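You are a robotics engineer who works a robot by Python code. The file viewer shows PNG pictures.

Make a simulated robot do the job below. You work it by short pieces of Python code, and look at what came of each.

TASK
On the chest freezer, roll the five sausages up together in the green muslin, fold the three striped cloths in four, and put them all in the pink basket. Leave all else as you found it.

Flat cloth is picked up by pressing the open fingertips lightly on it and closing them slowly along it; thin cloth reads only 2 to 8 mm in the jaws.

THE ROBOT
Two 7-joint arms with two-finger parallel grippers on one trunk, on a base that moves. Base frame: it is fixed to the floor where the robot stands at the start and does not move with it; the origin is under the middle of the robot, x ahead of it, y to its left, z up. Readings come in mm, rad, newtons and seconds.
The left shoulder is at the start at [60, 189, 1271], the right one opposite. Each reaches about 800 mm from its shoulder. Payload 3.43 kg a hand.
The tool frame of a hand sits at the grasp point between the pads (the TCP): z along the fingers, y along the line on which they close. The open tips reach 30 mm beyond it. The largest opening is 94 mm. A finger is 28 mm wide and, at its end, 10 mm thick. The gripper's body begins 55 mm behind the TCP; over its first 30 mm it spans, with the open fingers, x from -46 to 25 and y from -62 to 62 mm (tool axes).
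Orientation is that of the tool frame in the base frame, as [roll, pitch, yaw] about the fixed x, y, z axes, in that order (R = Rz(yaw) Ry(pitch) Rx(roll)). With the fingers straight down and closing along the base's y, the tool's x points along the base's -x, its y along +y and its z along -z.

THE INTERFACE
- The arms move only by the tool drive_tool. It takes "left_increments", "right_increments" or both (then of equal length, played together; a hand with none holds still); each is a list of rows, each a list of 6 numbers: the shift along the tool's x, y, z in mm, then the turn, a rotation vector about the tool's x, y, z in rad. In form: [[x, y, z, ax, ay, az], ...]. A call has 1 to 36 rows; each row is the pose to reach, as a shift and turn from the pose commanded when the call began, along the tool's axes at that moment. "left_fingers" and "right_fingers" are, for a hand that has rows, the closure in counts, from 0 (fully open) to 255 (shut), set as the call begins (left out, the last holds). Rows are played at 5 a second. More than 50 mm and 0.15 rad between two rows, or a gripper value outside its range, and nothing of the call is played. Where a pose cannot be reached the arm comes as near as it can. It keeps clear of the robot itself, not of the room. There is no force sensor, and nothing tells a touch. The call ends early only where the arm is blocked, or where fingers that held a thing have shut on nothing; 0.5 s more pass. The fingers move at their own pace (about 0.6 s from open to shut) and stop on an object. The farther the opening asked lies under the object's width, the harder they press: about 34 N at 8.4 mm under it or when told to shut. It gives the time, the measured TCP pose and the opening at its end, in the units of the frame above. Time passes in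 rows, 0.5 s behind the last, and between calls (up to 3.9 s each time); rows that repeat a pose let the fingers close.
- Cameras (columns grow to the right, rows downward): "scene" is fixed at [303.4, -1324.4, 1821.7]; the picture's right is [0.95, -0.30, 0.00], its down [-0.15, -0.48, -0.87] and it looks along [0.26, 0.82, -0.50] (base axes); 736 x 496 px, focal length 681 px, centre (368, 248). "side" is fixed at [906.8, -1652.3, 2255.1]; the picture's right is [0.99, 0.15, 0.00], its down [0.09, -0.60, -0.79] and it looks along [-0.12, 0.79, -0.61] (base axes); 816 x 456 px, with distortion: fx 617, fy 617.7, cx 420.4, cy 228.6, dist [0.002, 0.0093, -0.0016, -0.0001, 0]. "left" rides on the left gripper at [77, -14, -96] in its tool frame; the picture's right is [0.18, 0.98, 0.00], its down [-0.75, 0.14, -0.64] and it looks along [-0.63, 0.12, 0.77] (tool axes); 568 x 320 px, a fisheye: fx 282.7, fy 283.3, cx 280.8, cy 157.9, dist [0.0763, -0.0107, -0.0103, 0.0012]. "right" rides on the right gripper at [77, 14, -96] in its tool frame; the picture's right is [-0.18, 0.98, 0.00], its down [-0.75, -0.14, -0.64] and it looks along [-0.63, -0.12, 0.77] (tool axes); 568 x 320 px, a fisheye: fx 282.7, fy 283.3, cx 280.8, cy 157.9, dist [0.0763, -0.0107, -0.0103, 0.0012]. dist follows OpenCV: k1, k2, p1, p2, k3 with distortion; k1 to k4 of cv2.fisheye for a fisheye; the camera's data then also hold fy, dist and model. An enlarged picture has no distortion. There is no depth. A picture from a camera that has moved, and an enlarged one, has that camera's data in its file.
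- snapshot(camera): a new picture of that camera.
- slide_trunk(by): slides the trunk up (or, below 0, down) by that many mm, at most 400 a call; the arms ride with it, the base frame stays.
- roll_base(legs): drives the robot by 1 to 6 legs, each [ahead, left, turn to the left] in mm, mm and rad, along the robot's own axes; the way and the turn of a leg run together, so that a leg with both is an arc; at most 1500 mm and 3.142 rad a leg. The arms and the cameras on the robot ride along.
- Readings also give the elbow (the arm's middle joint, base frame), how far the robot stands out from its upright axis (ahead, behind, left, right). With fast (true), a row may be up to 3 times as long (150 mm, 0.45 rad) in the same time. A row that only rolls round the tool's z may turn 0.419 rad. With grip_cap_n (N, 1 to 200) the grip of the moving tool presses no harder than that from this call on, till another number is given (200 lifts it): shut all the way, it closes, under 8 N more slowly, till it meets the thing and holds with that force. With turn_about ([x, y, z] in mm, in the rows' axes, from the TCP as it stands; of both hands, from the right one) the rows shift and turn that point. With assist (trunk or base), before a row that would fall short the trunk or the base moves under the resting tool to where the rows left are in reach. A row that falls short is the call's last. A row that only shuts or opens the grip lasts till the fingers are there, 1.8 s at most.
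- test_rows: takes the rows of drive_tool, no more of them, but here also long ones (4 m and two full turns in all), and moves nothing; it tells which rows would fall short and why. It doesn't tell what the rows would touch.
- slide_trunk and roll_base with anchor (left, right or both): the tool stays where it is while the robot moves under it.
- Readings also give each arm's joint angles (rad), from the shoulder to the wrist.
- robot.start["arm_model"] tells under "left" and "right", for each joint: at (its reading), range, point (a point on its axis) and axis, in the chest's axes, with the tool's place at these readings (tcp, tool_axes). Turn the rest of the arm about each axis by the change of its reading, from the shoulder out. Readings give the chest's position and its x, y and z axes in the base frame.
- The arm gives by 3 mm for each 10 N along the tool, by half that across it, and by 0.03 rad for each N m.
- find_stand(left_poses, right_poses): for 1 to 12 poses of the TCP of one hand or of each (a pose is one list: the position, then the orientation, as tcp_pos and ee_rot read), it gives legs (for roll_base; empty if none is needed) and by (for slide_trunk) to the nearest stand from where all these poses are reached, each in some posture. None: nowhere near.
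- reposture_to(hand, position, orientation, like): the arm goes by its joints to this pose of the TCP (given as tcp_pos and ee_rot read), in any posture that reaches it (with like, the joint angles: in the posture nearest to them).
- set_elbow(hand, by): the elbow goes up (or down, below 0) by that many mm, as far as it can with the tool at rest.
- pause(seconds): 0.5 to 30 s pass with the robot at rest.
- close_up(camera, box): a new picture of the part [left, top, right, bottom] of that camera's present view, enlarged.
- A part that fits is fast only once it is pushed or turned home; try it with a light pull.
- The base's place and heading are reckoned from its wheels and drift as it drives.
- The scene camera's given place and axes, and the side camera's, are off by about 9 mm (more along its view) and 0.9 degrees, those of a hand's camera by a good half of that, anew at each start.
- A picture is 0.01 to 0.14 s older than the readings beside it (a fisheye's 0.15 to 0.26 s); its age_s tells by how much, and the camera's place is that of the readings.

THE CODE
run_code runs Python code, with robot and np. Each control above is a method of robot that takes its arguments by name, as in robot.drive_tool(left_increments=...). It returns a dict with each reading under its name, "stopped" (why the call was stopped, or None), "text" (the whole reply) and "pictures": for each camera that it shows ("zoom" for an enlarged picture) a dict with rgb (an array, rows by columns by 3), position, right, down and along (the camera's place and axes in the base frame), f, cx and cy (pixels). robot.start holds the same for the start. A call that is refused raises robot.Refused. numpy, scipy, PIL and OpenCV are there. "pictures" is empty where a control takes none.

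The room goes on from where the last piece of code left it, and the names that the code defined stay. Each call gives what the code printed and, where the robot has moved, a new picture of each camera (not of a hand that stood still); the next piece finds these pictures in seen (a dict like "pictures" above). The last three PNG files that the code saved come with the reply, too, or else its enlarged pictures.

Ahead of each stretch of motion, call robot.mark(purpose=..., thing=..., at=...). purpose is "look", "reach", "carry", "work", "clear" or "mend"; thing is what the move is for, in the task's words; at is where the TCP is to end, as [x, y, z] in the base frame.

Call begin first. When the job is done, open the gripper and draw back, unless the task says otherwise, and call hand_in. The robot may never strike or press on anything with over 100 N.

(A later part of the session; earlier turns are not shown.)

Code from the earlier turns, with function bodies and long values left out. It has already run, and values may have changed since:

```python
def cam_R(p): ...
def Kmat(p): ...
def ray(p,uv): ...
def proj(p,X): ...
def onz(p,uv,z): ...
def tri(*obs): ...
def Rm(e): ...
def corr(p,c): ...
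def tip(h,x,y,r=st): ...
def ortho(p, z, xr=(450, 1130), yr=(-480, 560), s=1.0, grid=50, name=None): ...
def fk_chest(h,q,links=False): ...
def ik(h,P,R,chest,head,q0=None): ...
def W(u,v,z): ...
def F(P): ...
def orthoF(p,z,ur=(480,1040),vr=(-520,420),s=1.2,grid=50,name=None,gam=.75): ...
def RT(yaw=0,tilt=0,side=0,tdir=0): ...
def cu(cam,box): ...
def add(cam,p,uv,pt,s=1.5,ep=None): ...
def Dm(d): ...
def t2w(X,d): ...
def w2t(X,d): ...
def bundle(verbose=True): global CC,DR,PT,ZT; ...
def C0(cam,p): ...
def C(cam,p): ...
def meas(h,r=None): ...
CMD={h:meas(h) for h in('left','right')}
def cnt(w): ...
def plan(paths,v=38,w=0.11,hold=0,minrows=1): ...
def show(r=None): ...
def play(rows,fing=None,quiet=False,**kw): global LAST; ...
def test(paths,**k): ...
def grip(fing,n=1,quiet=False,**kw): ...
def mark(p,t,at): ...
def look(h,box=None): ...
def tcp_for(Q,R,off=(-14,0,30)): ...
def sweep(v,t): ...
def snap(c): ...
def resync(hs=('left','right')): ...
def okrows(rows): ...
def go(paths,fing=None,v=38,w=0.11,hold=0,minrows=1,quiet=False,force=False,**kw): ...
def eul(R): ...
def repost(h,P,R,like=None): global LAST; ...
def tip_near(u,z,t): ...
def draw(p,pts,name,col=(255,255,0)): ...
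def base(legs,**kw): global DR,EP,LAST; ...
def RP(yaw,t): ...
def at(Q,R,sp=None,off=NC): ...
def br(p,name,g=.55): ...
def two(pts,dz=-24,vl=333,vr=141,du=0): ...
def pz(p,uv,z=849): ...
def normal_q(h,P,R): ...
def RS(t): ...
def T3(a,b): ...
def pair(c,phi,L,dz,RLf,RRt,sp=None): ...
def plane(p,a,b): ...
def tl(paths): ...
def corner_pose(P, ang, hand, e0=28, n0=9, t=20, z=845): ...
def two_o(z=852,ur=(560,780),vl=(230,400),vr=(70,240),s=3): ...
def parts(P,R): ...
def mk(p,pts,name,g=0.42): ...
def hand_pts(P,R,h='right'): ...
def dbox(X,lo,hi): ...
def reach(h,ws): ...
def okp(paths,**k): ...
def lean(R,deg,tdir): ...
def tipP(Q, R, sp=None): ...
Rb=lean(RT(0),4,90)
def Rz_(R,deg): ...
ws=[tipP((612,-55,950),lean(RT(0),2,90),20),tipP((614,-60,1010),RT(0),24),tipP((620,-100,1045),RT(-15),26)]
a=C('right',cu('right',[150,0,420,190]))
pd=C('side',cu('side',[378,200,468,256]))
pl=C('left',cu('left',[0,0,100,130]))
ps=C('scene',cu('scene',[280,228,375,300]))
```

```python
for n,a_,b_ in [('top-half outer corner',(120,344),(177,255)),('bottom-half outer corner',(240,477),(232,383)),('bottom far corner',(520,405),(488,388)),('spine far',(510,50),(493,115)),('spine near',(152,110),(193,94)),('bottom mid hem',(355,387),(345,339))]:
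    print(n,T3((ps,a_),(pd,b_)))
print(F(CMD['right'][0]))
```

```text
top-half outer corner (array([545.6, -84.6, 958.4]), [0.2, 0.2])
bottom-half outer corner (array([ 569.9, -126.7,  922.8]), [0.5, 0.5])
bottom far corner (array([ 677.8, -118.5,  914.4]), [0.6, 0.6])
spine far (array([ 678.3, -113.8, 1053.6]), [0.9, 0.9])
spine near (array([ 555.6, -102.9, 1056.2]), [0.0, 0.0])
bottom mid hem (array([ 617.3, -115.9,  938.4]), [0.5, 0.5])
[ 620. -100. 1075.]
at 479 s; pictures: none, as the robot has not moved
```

```python
Ry=RT(-90)
ws=[tipP((612,-220,1062),RT(-52),30),tipP((590,-340,1060),Ry,30)]
vB=-340; fl=852
land=[tipP((585,vB,fl+137),Ry,24),tipP((610,vB,fl+116),Ry,18),tipP((640,vB,fl+93),Ry,18),tipP((670,vB,fl+80),lean(Ry,-3,0),18),tipP((700,vB,fl+60),lean(Ry,-7,0),18),tipP((735,vB,fl+28),lean(Ry,-12,0),18),tipP((755,vB,fl+16),lean(Ry,-14,0),14)]
print(okp({'right':ws}),reach('right',ws+land))
mark('carry','blue striped cloth (folded)',(590,-340,1090))
go({'right':ws})
pr=snap('right')
orthoF(pr,916.5,ur=(500,860),vr=(-490,-220),s=2,grid=20,name='o1.png',gam=0.7)
ps=C('scene',cu('scene',[300,240,500,425])); br(ps,'ps.png',0.6)
pd=C('side',cu('side',[365,235,505,345])); br(pd,'pd.png',0.6)
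```

```text
True False
left F [ 594.8  463.4 1020. ] cmd-err [-0.2 -1.6 -0. ] rot [-0.007, -0.0, 0.0] w 30.4 q [0.63, 0.12, 1.2, 1.36, 0.33, 0.34, -0.93]
right F [ 589.4 -340.5 1090. ] cmd-err [-0.6 -0.5  0. ] rot [-0.0, 0.002, 0.0] w 3.5 q [0.66, 0.76, -0.2, 2.09, 0.0, 0.49, 0.91]
t 482.9 stopped None chest z 1286.1
at 483 s; pictures: scene, right, side, o1.png, ps.png, pd.png
```

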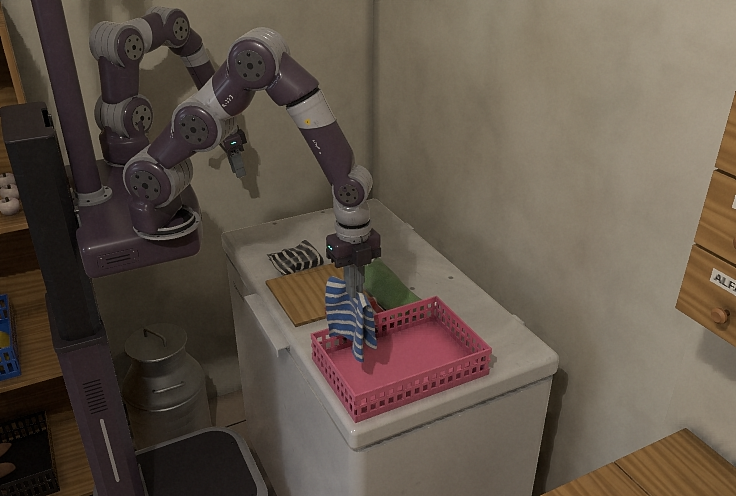

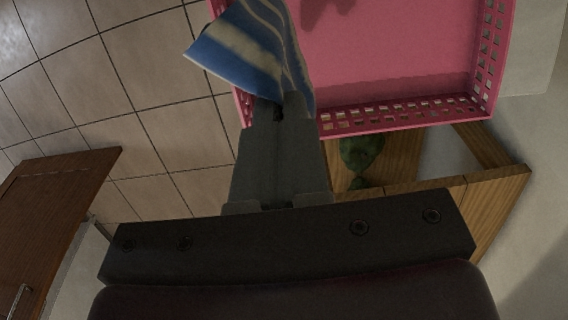

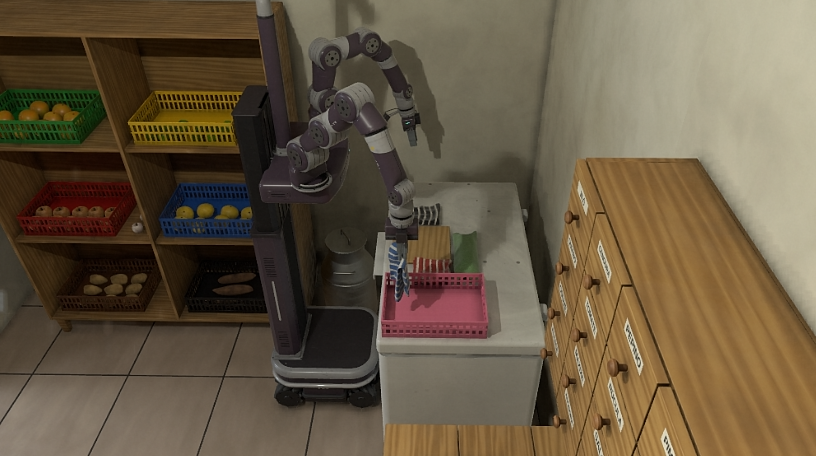

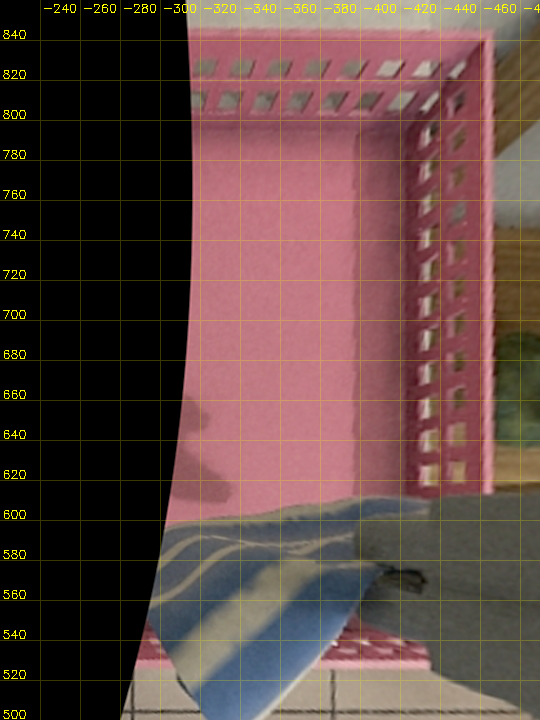

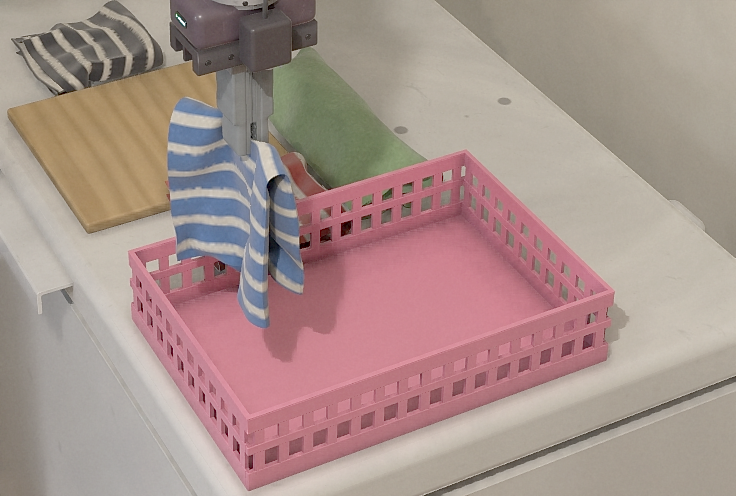

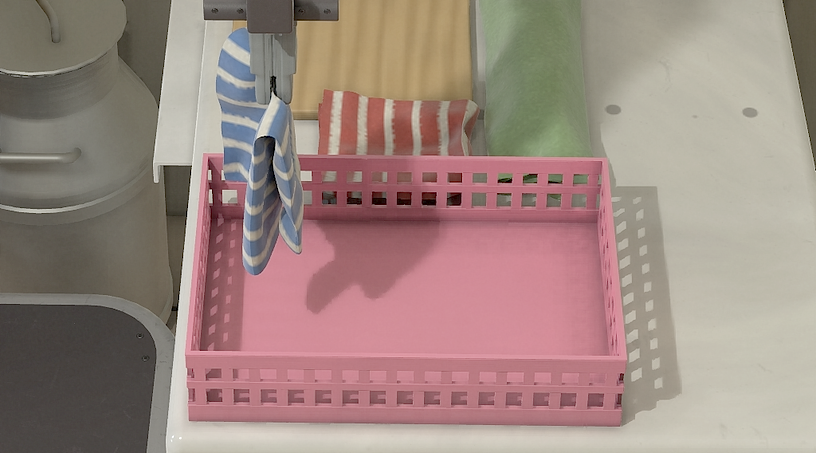

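```python
tl({'right':land})
vB=-336
def mkland(l1,l2):
    return [tipP((585,vB,fl+137),Ry,24),tipP((610,vB,fl+116),Ry,18),tipP((640,vB,fl+93),Ry,18),tipP((670,vB,fl+80),Ry,18),tipP((700,vB,fl+60),lean(Ry,l1/2,0),18),tipP((735,vB,fl+28),lean(Ry,l1,0),18),tipP((755,vB,fl+16),lean(Ry,l2,0),14)]
for l in ((-8,-10),(-5,-5),(0,0)):
    print(l,okp({'right':mkland(*l)}))
for n,a_,b_ in [('long far corner',(262,327),(255,275)),('long near corner',(179,259),(226,183)),('short far corner',(299,293),(298,253))]:
    print(n,T3((ps,a_),(pd,b_)))
for n,a_,b_ in [('rim near-left',(128,251),(203,154)),('rim far-left',(467,151),(607,158)),('rim far-right',(615,291),(627,358)),('rim near-right',(245,417),(186,354)),('floor far-left',(462,212),(598,221))]:
    print(n,T3((ps,a_),(pd,b_)))
```

```text
right hand would fall short: row 6, 7 (row 6: joint 6 at its end (1 is at the shoulder); short by 10.0 mm and 0.017 rad; no clear posture reaches the last pose from here; it does with the base 100.0 mm ahead and 0.0 to the left; it does with the tool turned by [0.07, -0.524, 0.0] rad about the base axes; with assist the robot looks for a place from which the rows are in reach)
(-8, -10) False
(-5, -5) True
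(0, 0) True
long far corner (array([ 570.1, -395.9,  930.1]), [0.9, 0.9])
long near corner (array([ 543.9, -303.9,  938.7]), [1.3, 1.3])
short far corner (array([ 602.2, -393.3,  949.6]), [0.2, 0.2])
rim near-left (array([ 522.4, -249.5,  918.1]), [0.0, 0.0])
rim far-left (array([ 841.7, -248.4,  915.7]), [0.8, 0.8])
rim far-right (array([ 841.5, -466.2,  917.4]), [0.5, 0.5])
rim near-right (array([ 522.9, -464. ,  916.5]), [0.9, 0.9])
floor far-left (array([ 837.9, -252.7,  853.1]), [0.1, 0.1])
at 484 s; pictures: scene, side
```

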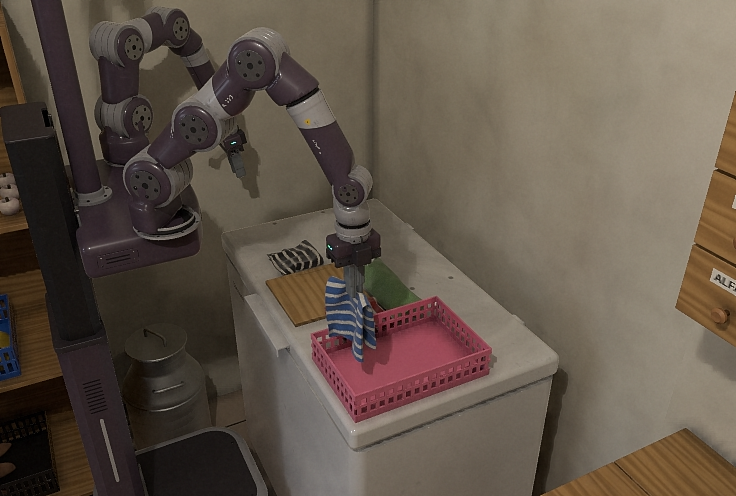

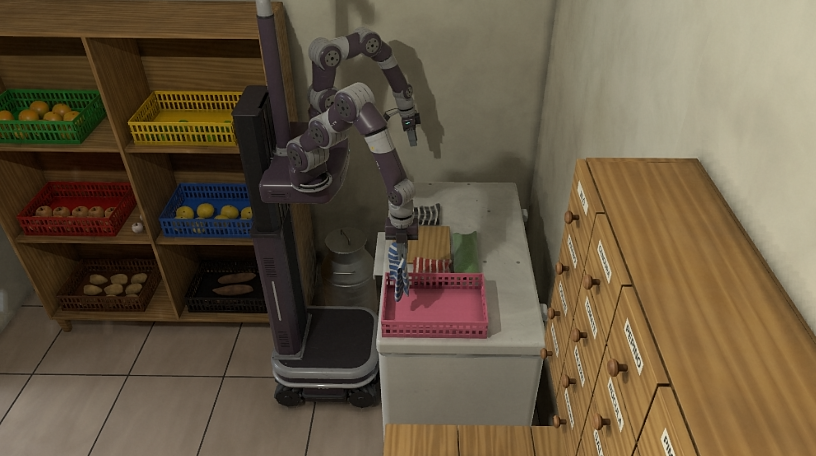

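```python
vB=-334; fl=853
land=[tipP((588,vB,fl+136),Ry,26),tipP((606,vB,fl+118),Ry,18),tipP((630,vB,fl+105),Ry,18),tipP((660,vB,fl+94),Ry,18),tipP((690,vB,fl+75),lean(Ry,-2,0),18),tipP((725,vB,fl+42),lean(Ry,-4,0),18),tipP((755,vB,fl+17),lean(Ry,-4,0),16)]
print(okp({'right':land}))
mark('carry','blue striped cloth (folded)',land[-1][0])
go({'right':land})
a=C('right',cu('right',[0,0,400,230])); br(a,'a.png',0.6)
ps=C('scene',cu('scene',[320,300,470,405])); br(ps,'ps.png',0.6)
pd=C('side',cu('side',[385,270,485,335])); br(pd,'pd.png',0.6)
```

```text
True
left F [ 594.9  463.4 1020. ] cmd-err [-0.1 -1.6 -0. ] rot [-0.007, -0.0, 0.0] w 30.4 q [0.63, 0.11, 1.21, 1.36, 0.34, 0.34, -0.94]
right F [ 757.2 -334.   899.2] cmd-err [ 0.1 -0.  -0.7] rot [0.002, -0.0, 0.001] w 3.5 q [0.44, 1.61, -0.24, 1.01, -0.04, 0.82, 1.15]
t 487.1 stopped None chest z 1286.0
at 487 s; pictures: scene, right, side, a.png, ps.png, pd.png
```

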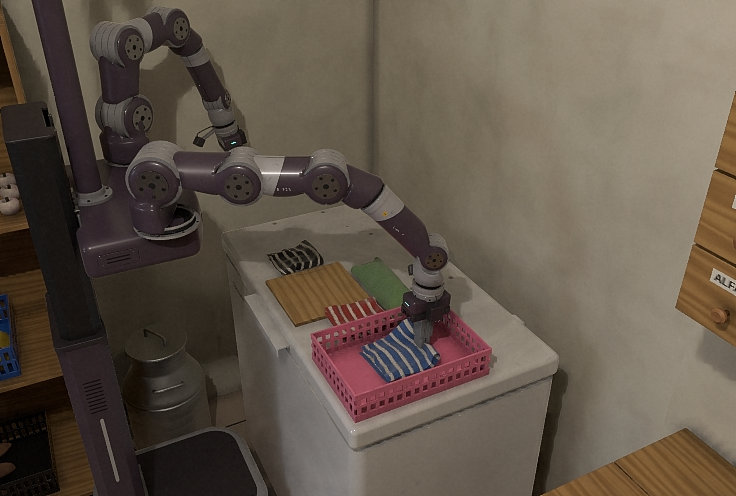

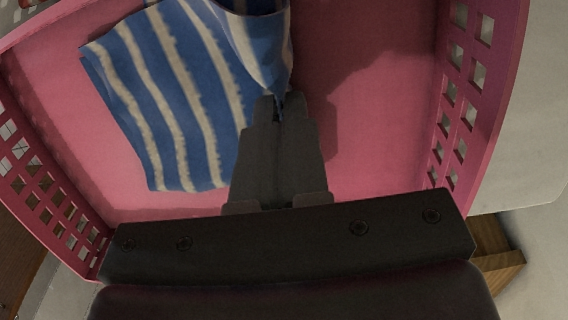

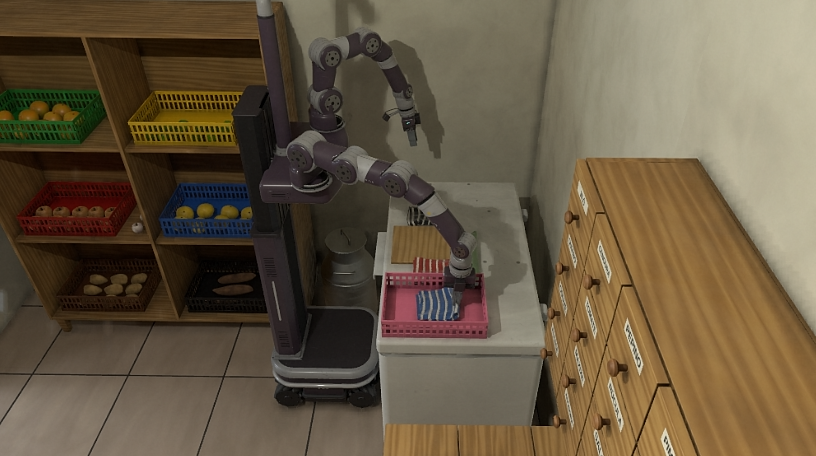

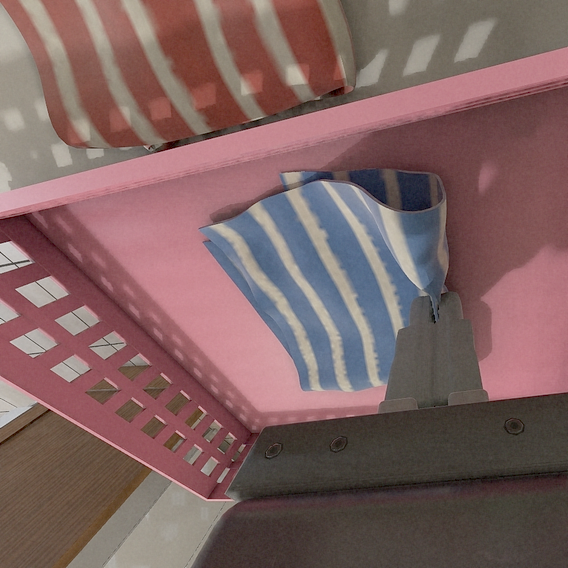

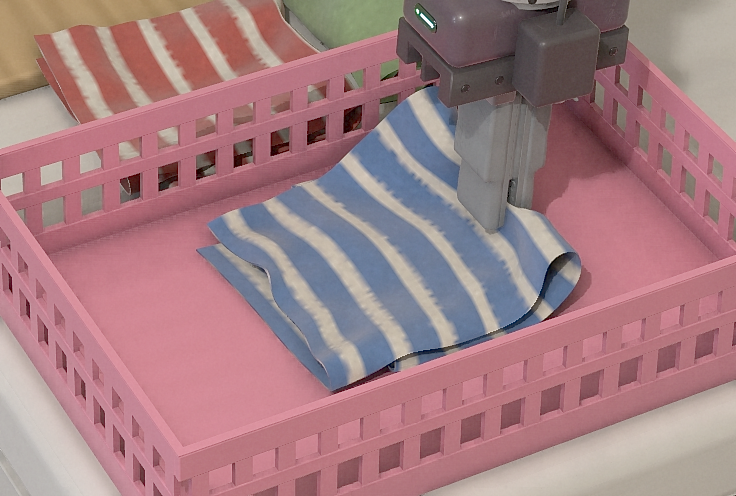

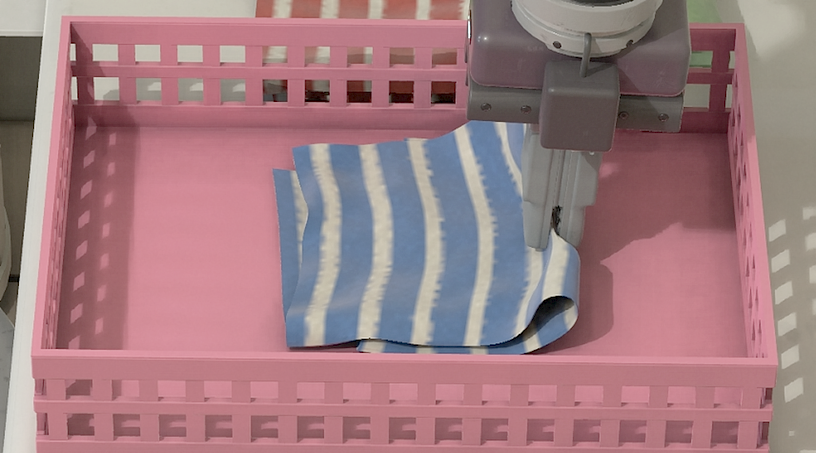

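```python
Rq=lean(Ry,-4,0)
ws=[tipP((761,vB,fl+20),Rq,4),tipP((764,vB,fl+48),Rq,12)]
print(okp({'right':ws}))
mark('clear','blue striped cloth (folded)',ws[-1][0])
go({'right':ws},fing={'right':28})
a=C('right',cu('right',[0,0,400,230])); br(a,'a.png',0.6)
ps=C('scene',cu('scene',[345,305,465,390])); br(ps,'ps.png',0.6)
pd=C('side',cu('side',[405,277,485,327])); br(pd,'pd.png',0.6)
```

```text
True
left F [ 594.8  463.5 1019.9] cmd-err [-0.2 -1.5 -0.1] rot [-0.007, -0.0, 0.0] w 30.4 q [0.63, 0.11, 1.21, 1.36, 0.34, 0.34, -0.94]
right F [ 766.2 -334.6  930.4] cmd-err [ 0.1 -0.6 -0.5] rot [0.002, -0.0, 0.001] w 28.5 q [0.44, 1.55, -0.25, 1.03, -0.04, 0.87, 1.16]
t 488.6 stopped None chest z 1286.0
at 489 s; pictures: scene, right, side, a.png, ps.png, pd.png
```

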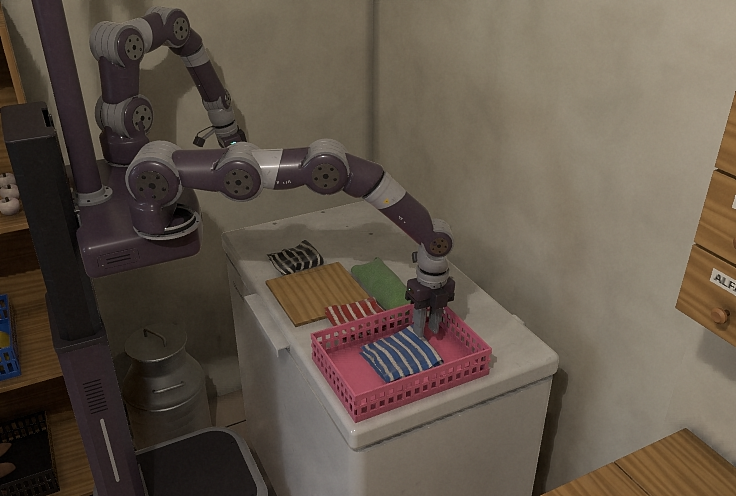

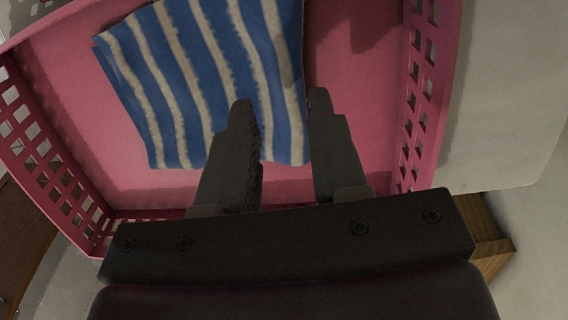

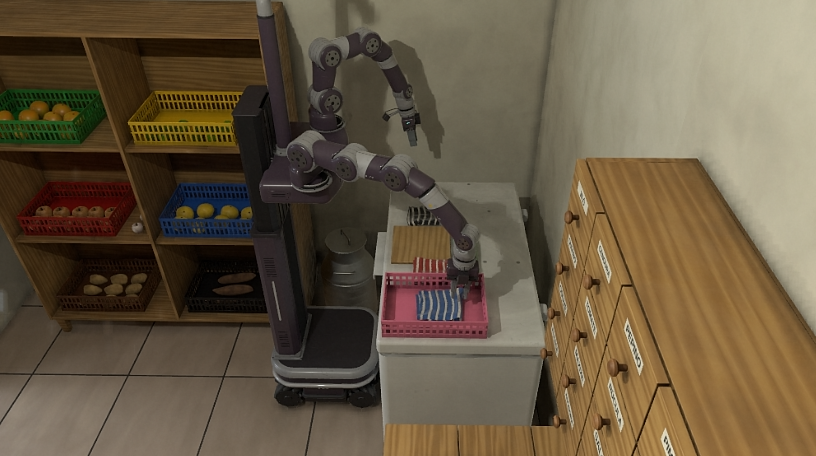

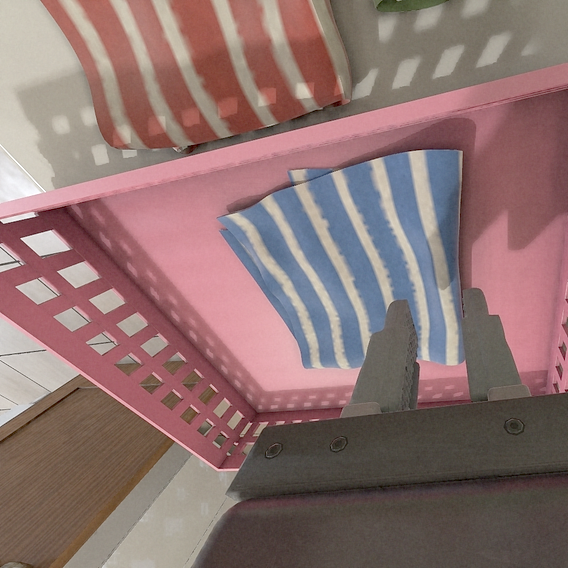

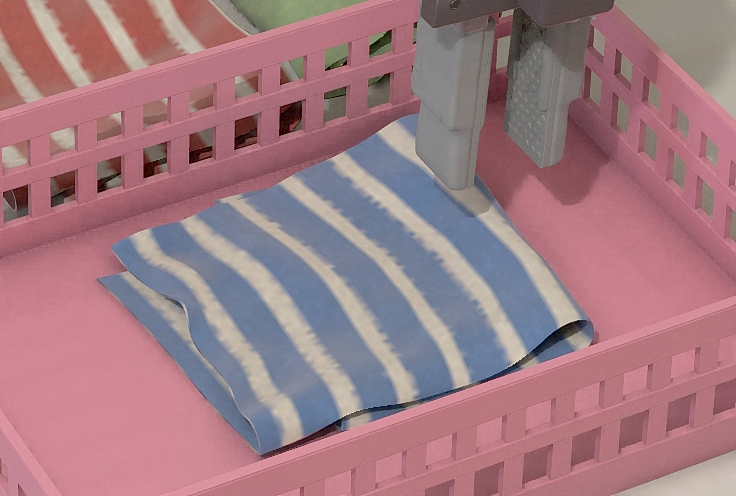

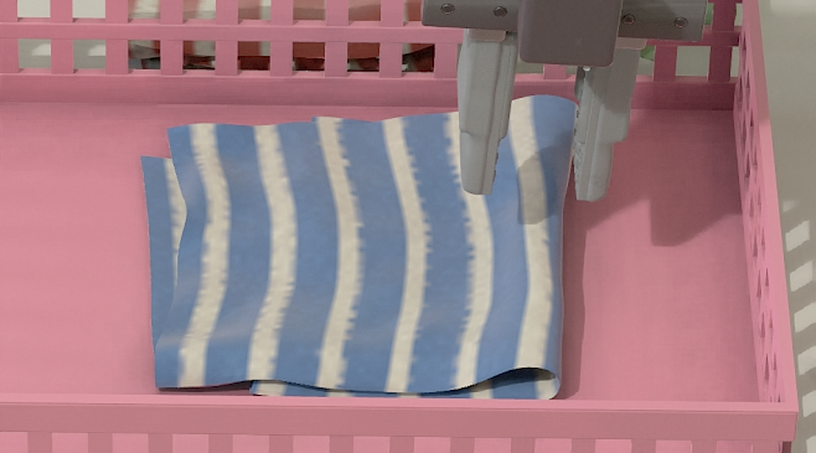

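```python
for n,a_,b_ in [('top near corner',(112,248),(168,128)),('2nd near corner',(97,279),(141,156)),('short near corner',(219,200),(313,118)),('long far corner',(262,454),(158,387)),('short far corner',(342,428),(251,393)),('spine far',(594,335),(560,385)),('loop top far',(575,321),(530,368))]:
    print(n,T3((ps,a_),(pd,b_)))
pr=snap('right')
orthoF(pr,861,ur=(590,850),vr=(-420,-250),s=4,grid=20,name='o1.png',gam=0.7)
orthoF(pd,861,ur=(590,850),vr=(-420,-250),s=4,grid=20,name='o2.png',gam=0.7)
```

```text
top near corner (array([ 631.1, -274.2,  859. ]), [0.6, 0.6])
2nd near corner (array([ 621.4, -281.1,  852. ]), [0.2, 0.2])
short near corner (array([ 683.7, -262.5,  854.4]), [0.1, 0.1])
long far corner (array([ 629.7, -398.1,  854.2]), [0.1, 0.1])
short far corner (array([ 661.8, -399.8,  854.3]), [0.4, 0.4])
spine far (array([ 768.1, -400.2,  858.6]), [0.6, 0.6])
loop top far (array([ 757.2, -403.5,  871.1]), [0.1, 0.1])
at 489 s; pictures: o1.png, o2.png
```

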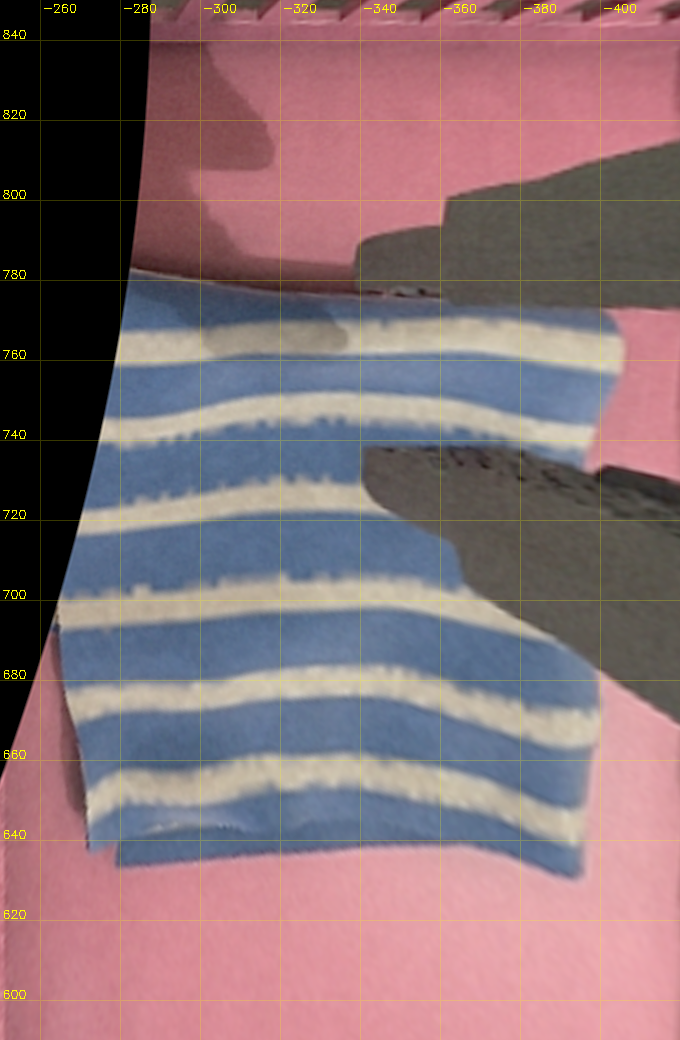

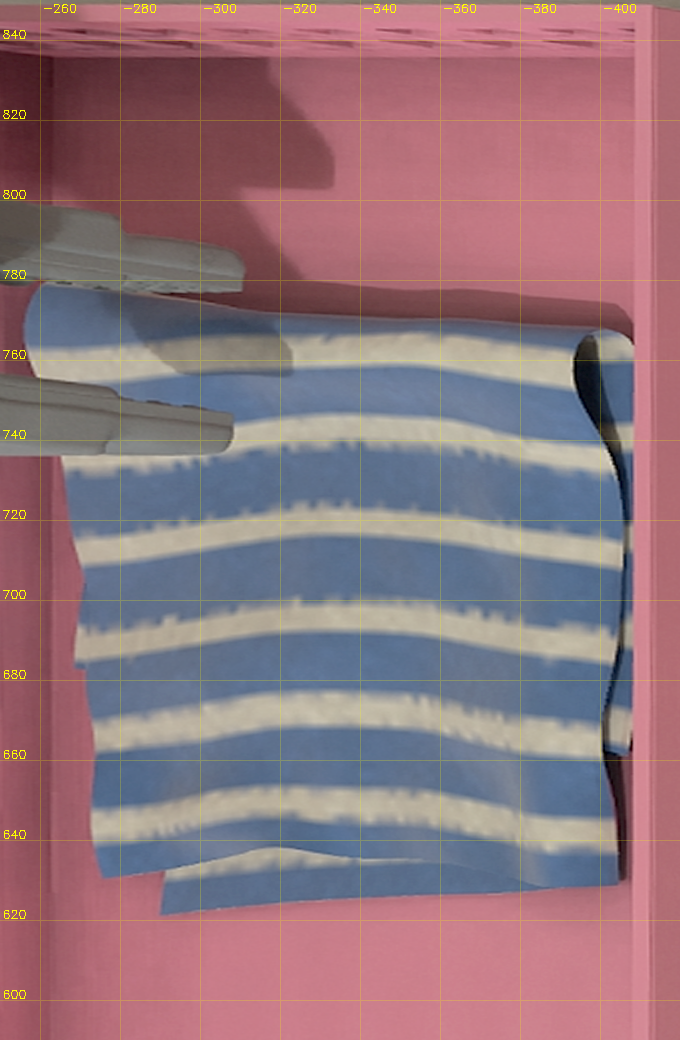

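```python
mark('work','blue striped cloth: even the fold',(763,-335,884))
go({'right':[tipP((762,-335,872),Rq,16),tipP((761,-335,854),Rq,8)]},fing={'right':36})
a0=C('right',cu('right',[170,10,400,190])); br(a0,'a0.png',0.6)
```

```text
left F [ 594.7  463.6 1020. ] cmd-err [-0.3 -1.4 -0. ] rot [-0.007, -0.0, 0.0] w 30.4 q [0.63, 0.11, 1.21, 1.36, 0.34, 0.34, -0.94]
right F [ 763.4 -334.9  884.2] cmd-err [0.3 0.1 0.3] rot [0.003, 0.002, 0.001] w 36.5 q [0.44, 1.69, -0.23, 0.87, -0.04, 0.88, 1.16]
t 490.1 stopped None chest z 1286.0
at 490 s; pictures: scene, right, side, a0.png
```

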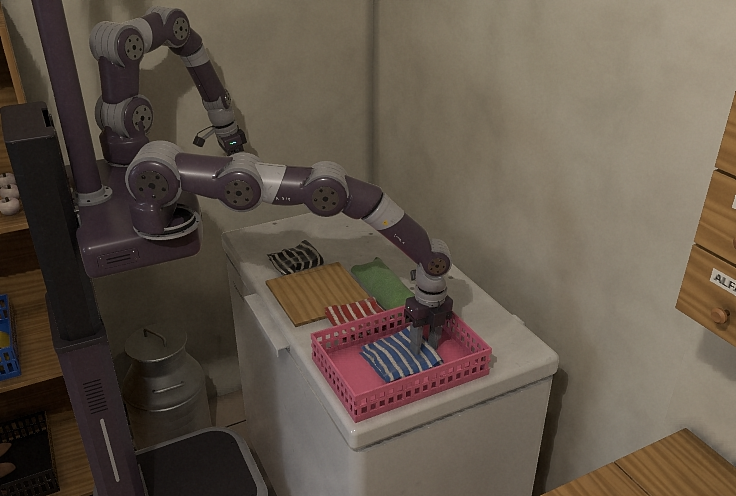

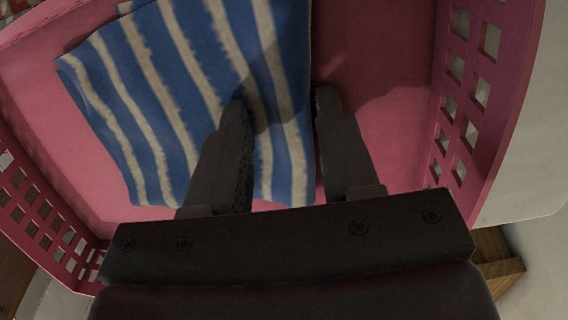

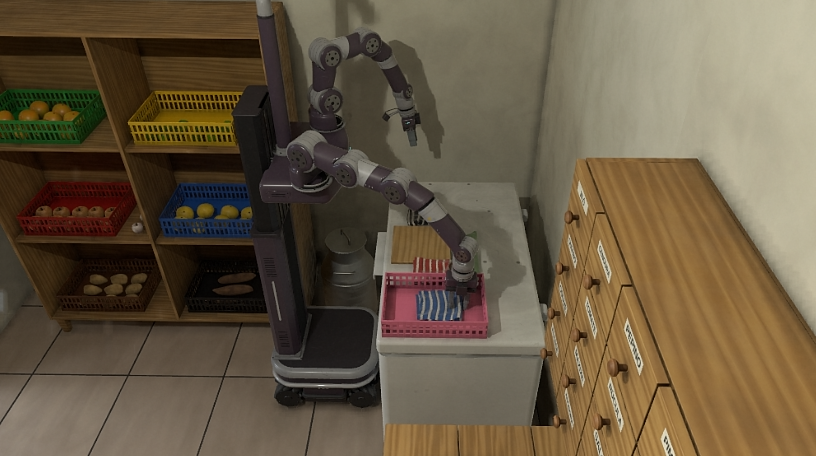

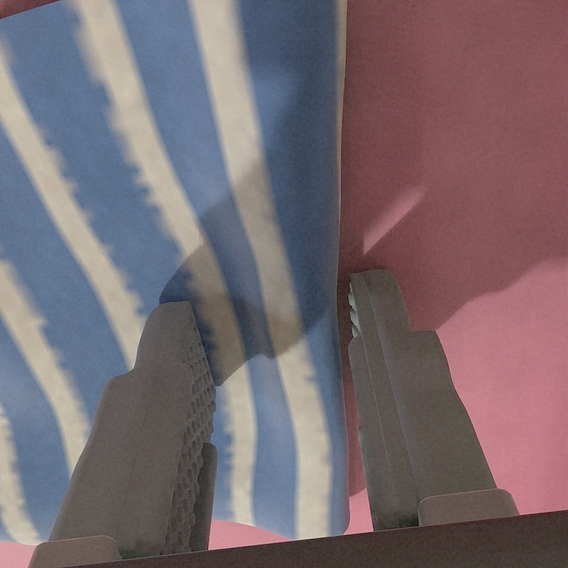

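```python
go({'right':[tipP((761,-335,850.6),Rq,4)]})
e=F(meas('right')[0])[2]-F(CMD['right'][0])[2]; print('press',e)
if e>2.2:
    go({'right':[tipP((761,-335,850.6),Rq)]},fing={'right':0},grip_cap_n=22,hold=4)
a=C('right',cu('right',[170,10,400,190])); br(a,'a.png',0.6)
ps=C('scene',cu('scene',[345,305,465,390])); br(ps,'ps.png',0.6)
pd=C('side',cu('side',[405,277,485,327])); br(pd,'pd.png',0.6)
```

```text
left F [ 594.1  464.1 1020.2] cmd-err [-0.9 -0.9  0.2] rot [-0.008, -0.001, -0.0] w 30.4 q [0.63, 0.12, 1.21, 1.36, 0.34, 0.34, -0.93]
right F [ 763.4 -335.   883.9] cmd-err [ 0.3 -0.   3.4] rot [0.002, -0.0, 0.001] w 36.5 q [0.44, 1.7, -0.24, 0.86, -0.04, 0.88, 1.15]
t 490.8 stopped None chest z 1285.9
press 3.3730784922051953
left F [ 594.2  464.4 1020.1] cmd-err [-0.8 -0.6  0.1] rot [-0.008, -0.0, -0.0] w 30.4 q [0.63, 0.12, 1.2, 1.36, 0.33, 0.34, -0.93]
right F [ 763.7 -334.9  884.8] cmd-err [0.7 0.1 4.3] rot [-0.002, -0.0, 0.002] w 10.6 q [0.44, 1.69, -0.23, 0.87, -0.04, 0.88, 1.16]
t 493.7 stopped None chest z 1285.8
at 494 s; pictures: scene, right, side, a.png, ps.png, pd.png
```

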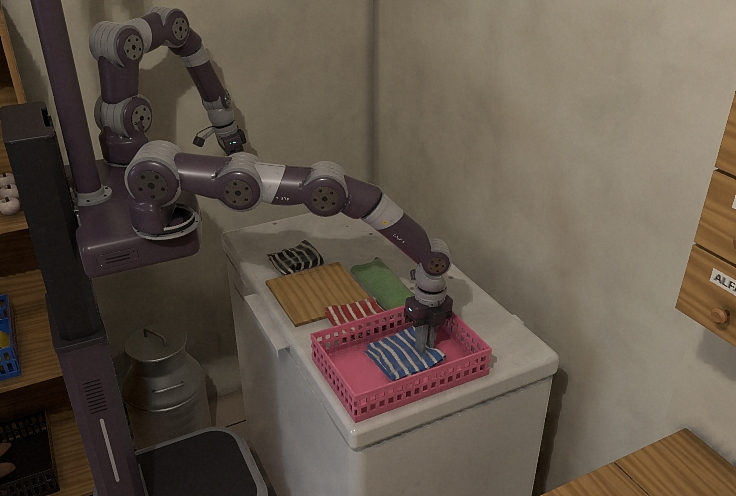

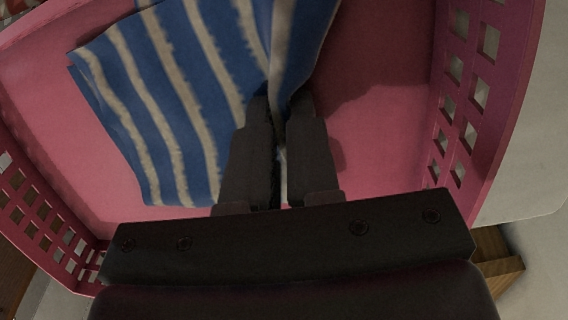

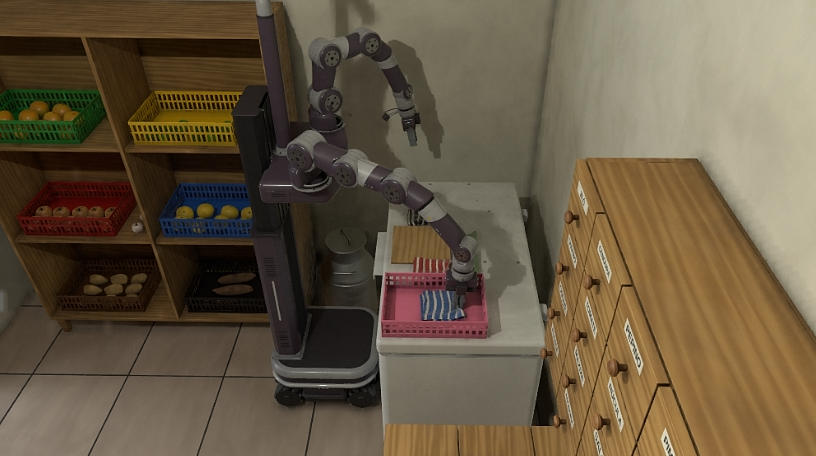

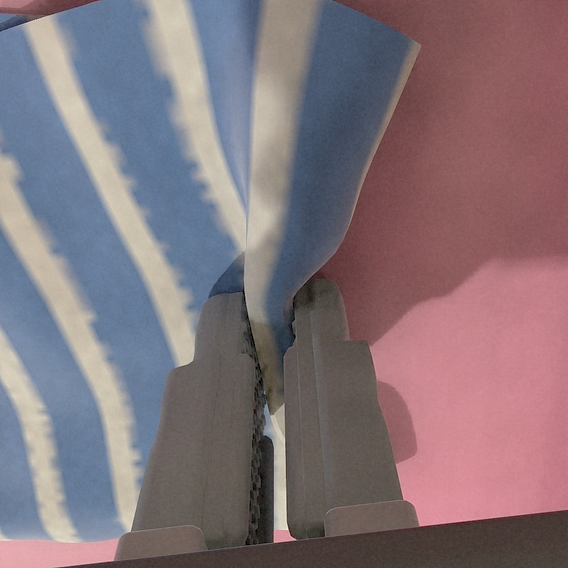

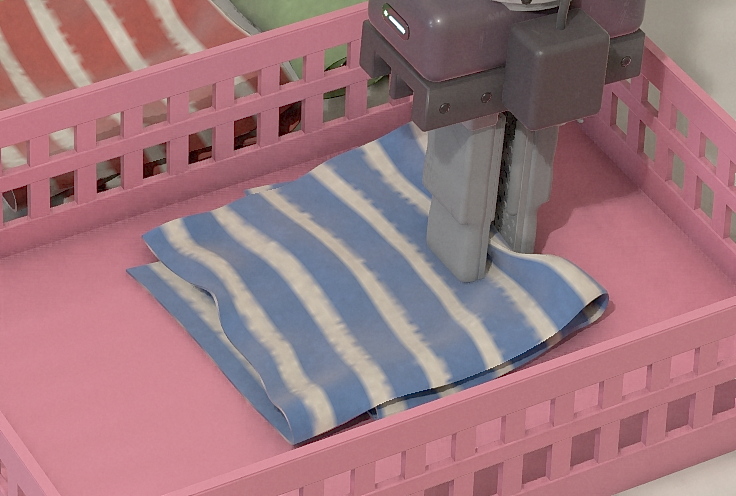

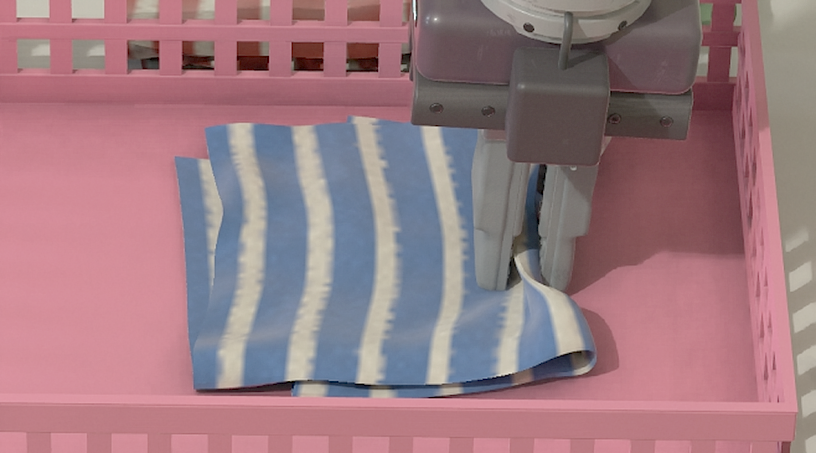

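```python
mark('work','blue striped cloth: even the fold',(728,-335,968))
go({'right':[tipP((761,-335,854.5),Rq,3)]},fing={'right':0},grip_cap_n=32,hold=1)
ws=[tipP((755,-335,888),lean(Ry,-3,0),14),tipP((742,-335,918),lean(Ry,-2,0),16),tipP((728,-335,940),lean(Ry,-2,0),16)]
print(okp({'right':ws}))
go({'right':ws})
a=C('right',cu('right',[0,0,400,230])); br(a,'a.png',0.6)
ps=C('scene',cu('scene',[345,295,475,390])); br(ps,'ps.png',0.6)
pd=C('side',cu('side',[405,272,495,327])); br(pd,'pd.png',0.6)
```

```text
left F [ 594.6  463.9 1020.1] cmd-err [-0.4 -1.1  0.1] rot [-0.007, -0.0, 0.0] w 30.4 q [0.63, 0.11, 1.2, 1.36, 0.34, 0.34, -0.93]
right F [ 763.6 -334.8  886.1] cmd-err [0.5 0.2 1.7] rot [-0.002, -0.001, 0.002] w 8.6 q [0.44, 1.68, -0.23, 0.89, -0.04, 0.87, 1.16]
t 494.6 stopped None chest z 1285.9
True
left F [ 594.9  463.7 1020.2] cmd-err [-0.1 -1.3  0.2] rot [-0.007, -0.0, 0.0] w 30.4 q [0.63, 0.11, 1.21, 1.36, 0.34, 0.34, -0.93]
right F [ 728.4 -335.1  969.2] cmd-err [-0.6 -0.1 -0.8] rot [0.004, 0.002, 0.0] w 3.2 q [0.47, 1.28, -0.16, 1.37, -0.02, 0.68, 1.11]
t 496.7 stopped None chest z 1286.0
at 497 s; pictures: scene, right, side, a.png, ps.png, pd.png
```

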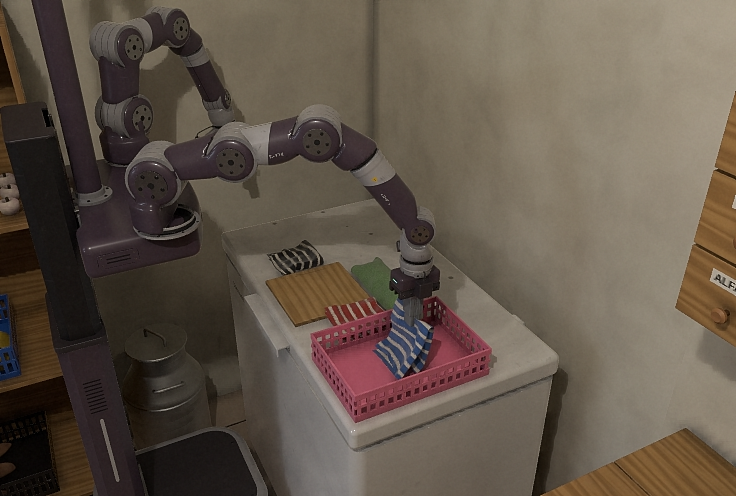

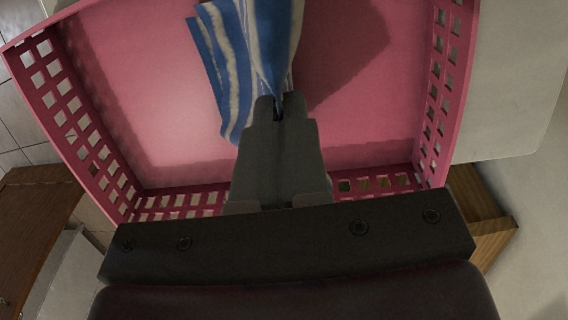

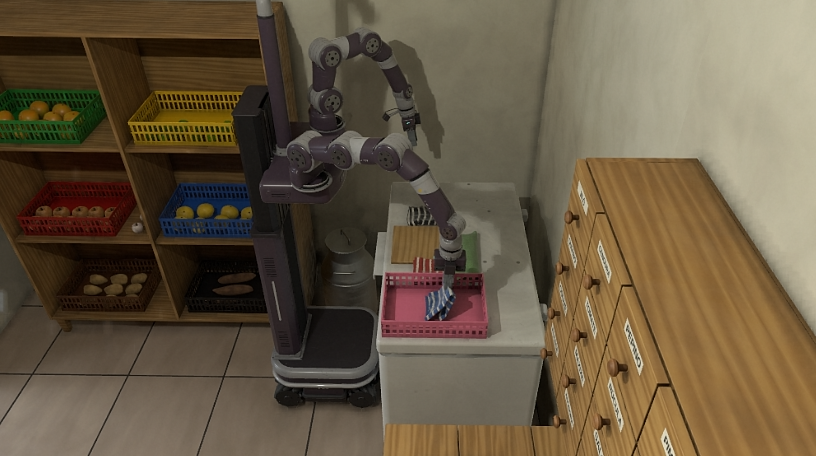

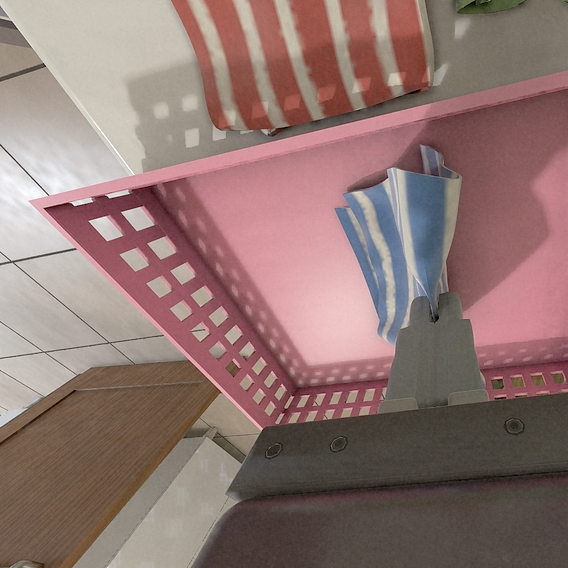

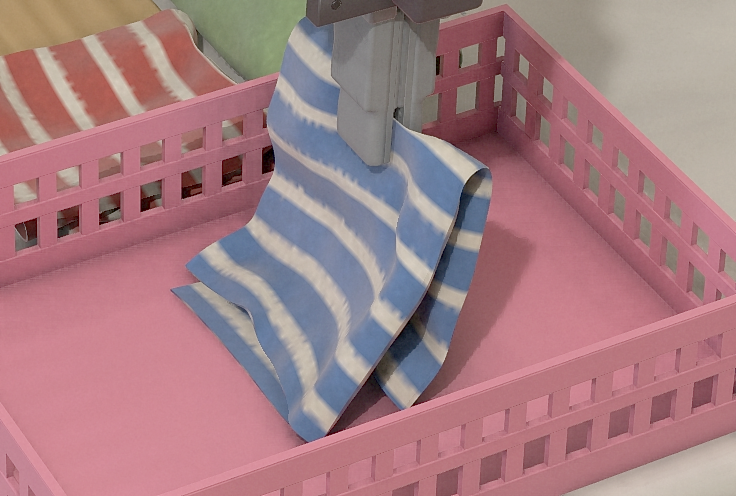

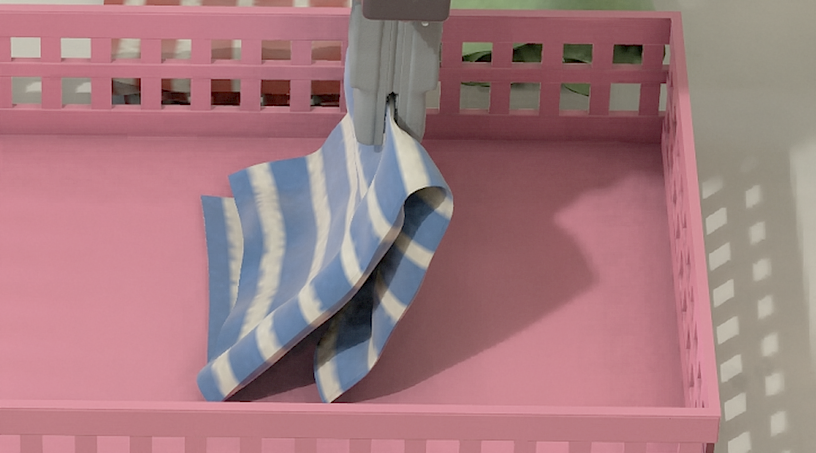

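```python
vB=-334
up=[tipP((735,vB,fl+122),Ry,18),tipP((762,vB,fl+142),lean(Ry,2,0),18),tipP((788,vB,fl+140),lean(Ry,5,0),18)]
land=[tipP((772,vB,fl+123),lean(Ry,5,0),16),tipP((738,vB,fl+114),lean(Ry,5,0),18),tipP((700,vB,fl+102),lean(Ry,6,0),18),tipP((660,vB,fl+82),lean(Ry,8,0),18),tipP((615,vB,fl+48),lean(Ry,8,0),18),tipP((575,vB,fl+17),lean(Ry,8,0),16)]
print(okp({'right':up}),okp({'right':up+land}))
mark('mend','blue striped cloth (folded)',up[-1][0])
go({'right':up})
a=C('right',cu('right',[100,0,450,230])); br(a,'a.png',0.6)
ps=C('scene',cu('scene',[360,275,500,385])); br(ps,'ps.png',0.6)
pd=C('side',cu('side',[410,258,520,327])); br(pd,'pd.png',0.6)
```

```text
True True
left F [ 594.9  463.6 1020.2] cmd-err [-0.1 -1.4  0.2] rot [-0.007, -0.0, 0.0] w 30.4 q [0.63, 0.11, 1.21, 1.36, 0.34, 0.34, -0.94]
right F [ 785.8 -334.1 1022.6] cmd-err [ 0.4 -0.1 -0.3] rot [0.002, 0.007, 0.001] w 3.2 q [0.44, 1.26, -0.2, 1.25, 0.05, 0.76, 1.09]
t 498.6 stopped None chest z 1286.0
at 499 s; pictures: scene, right, side, a.png, ps.png, pd.png
```

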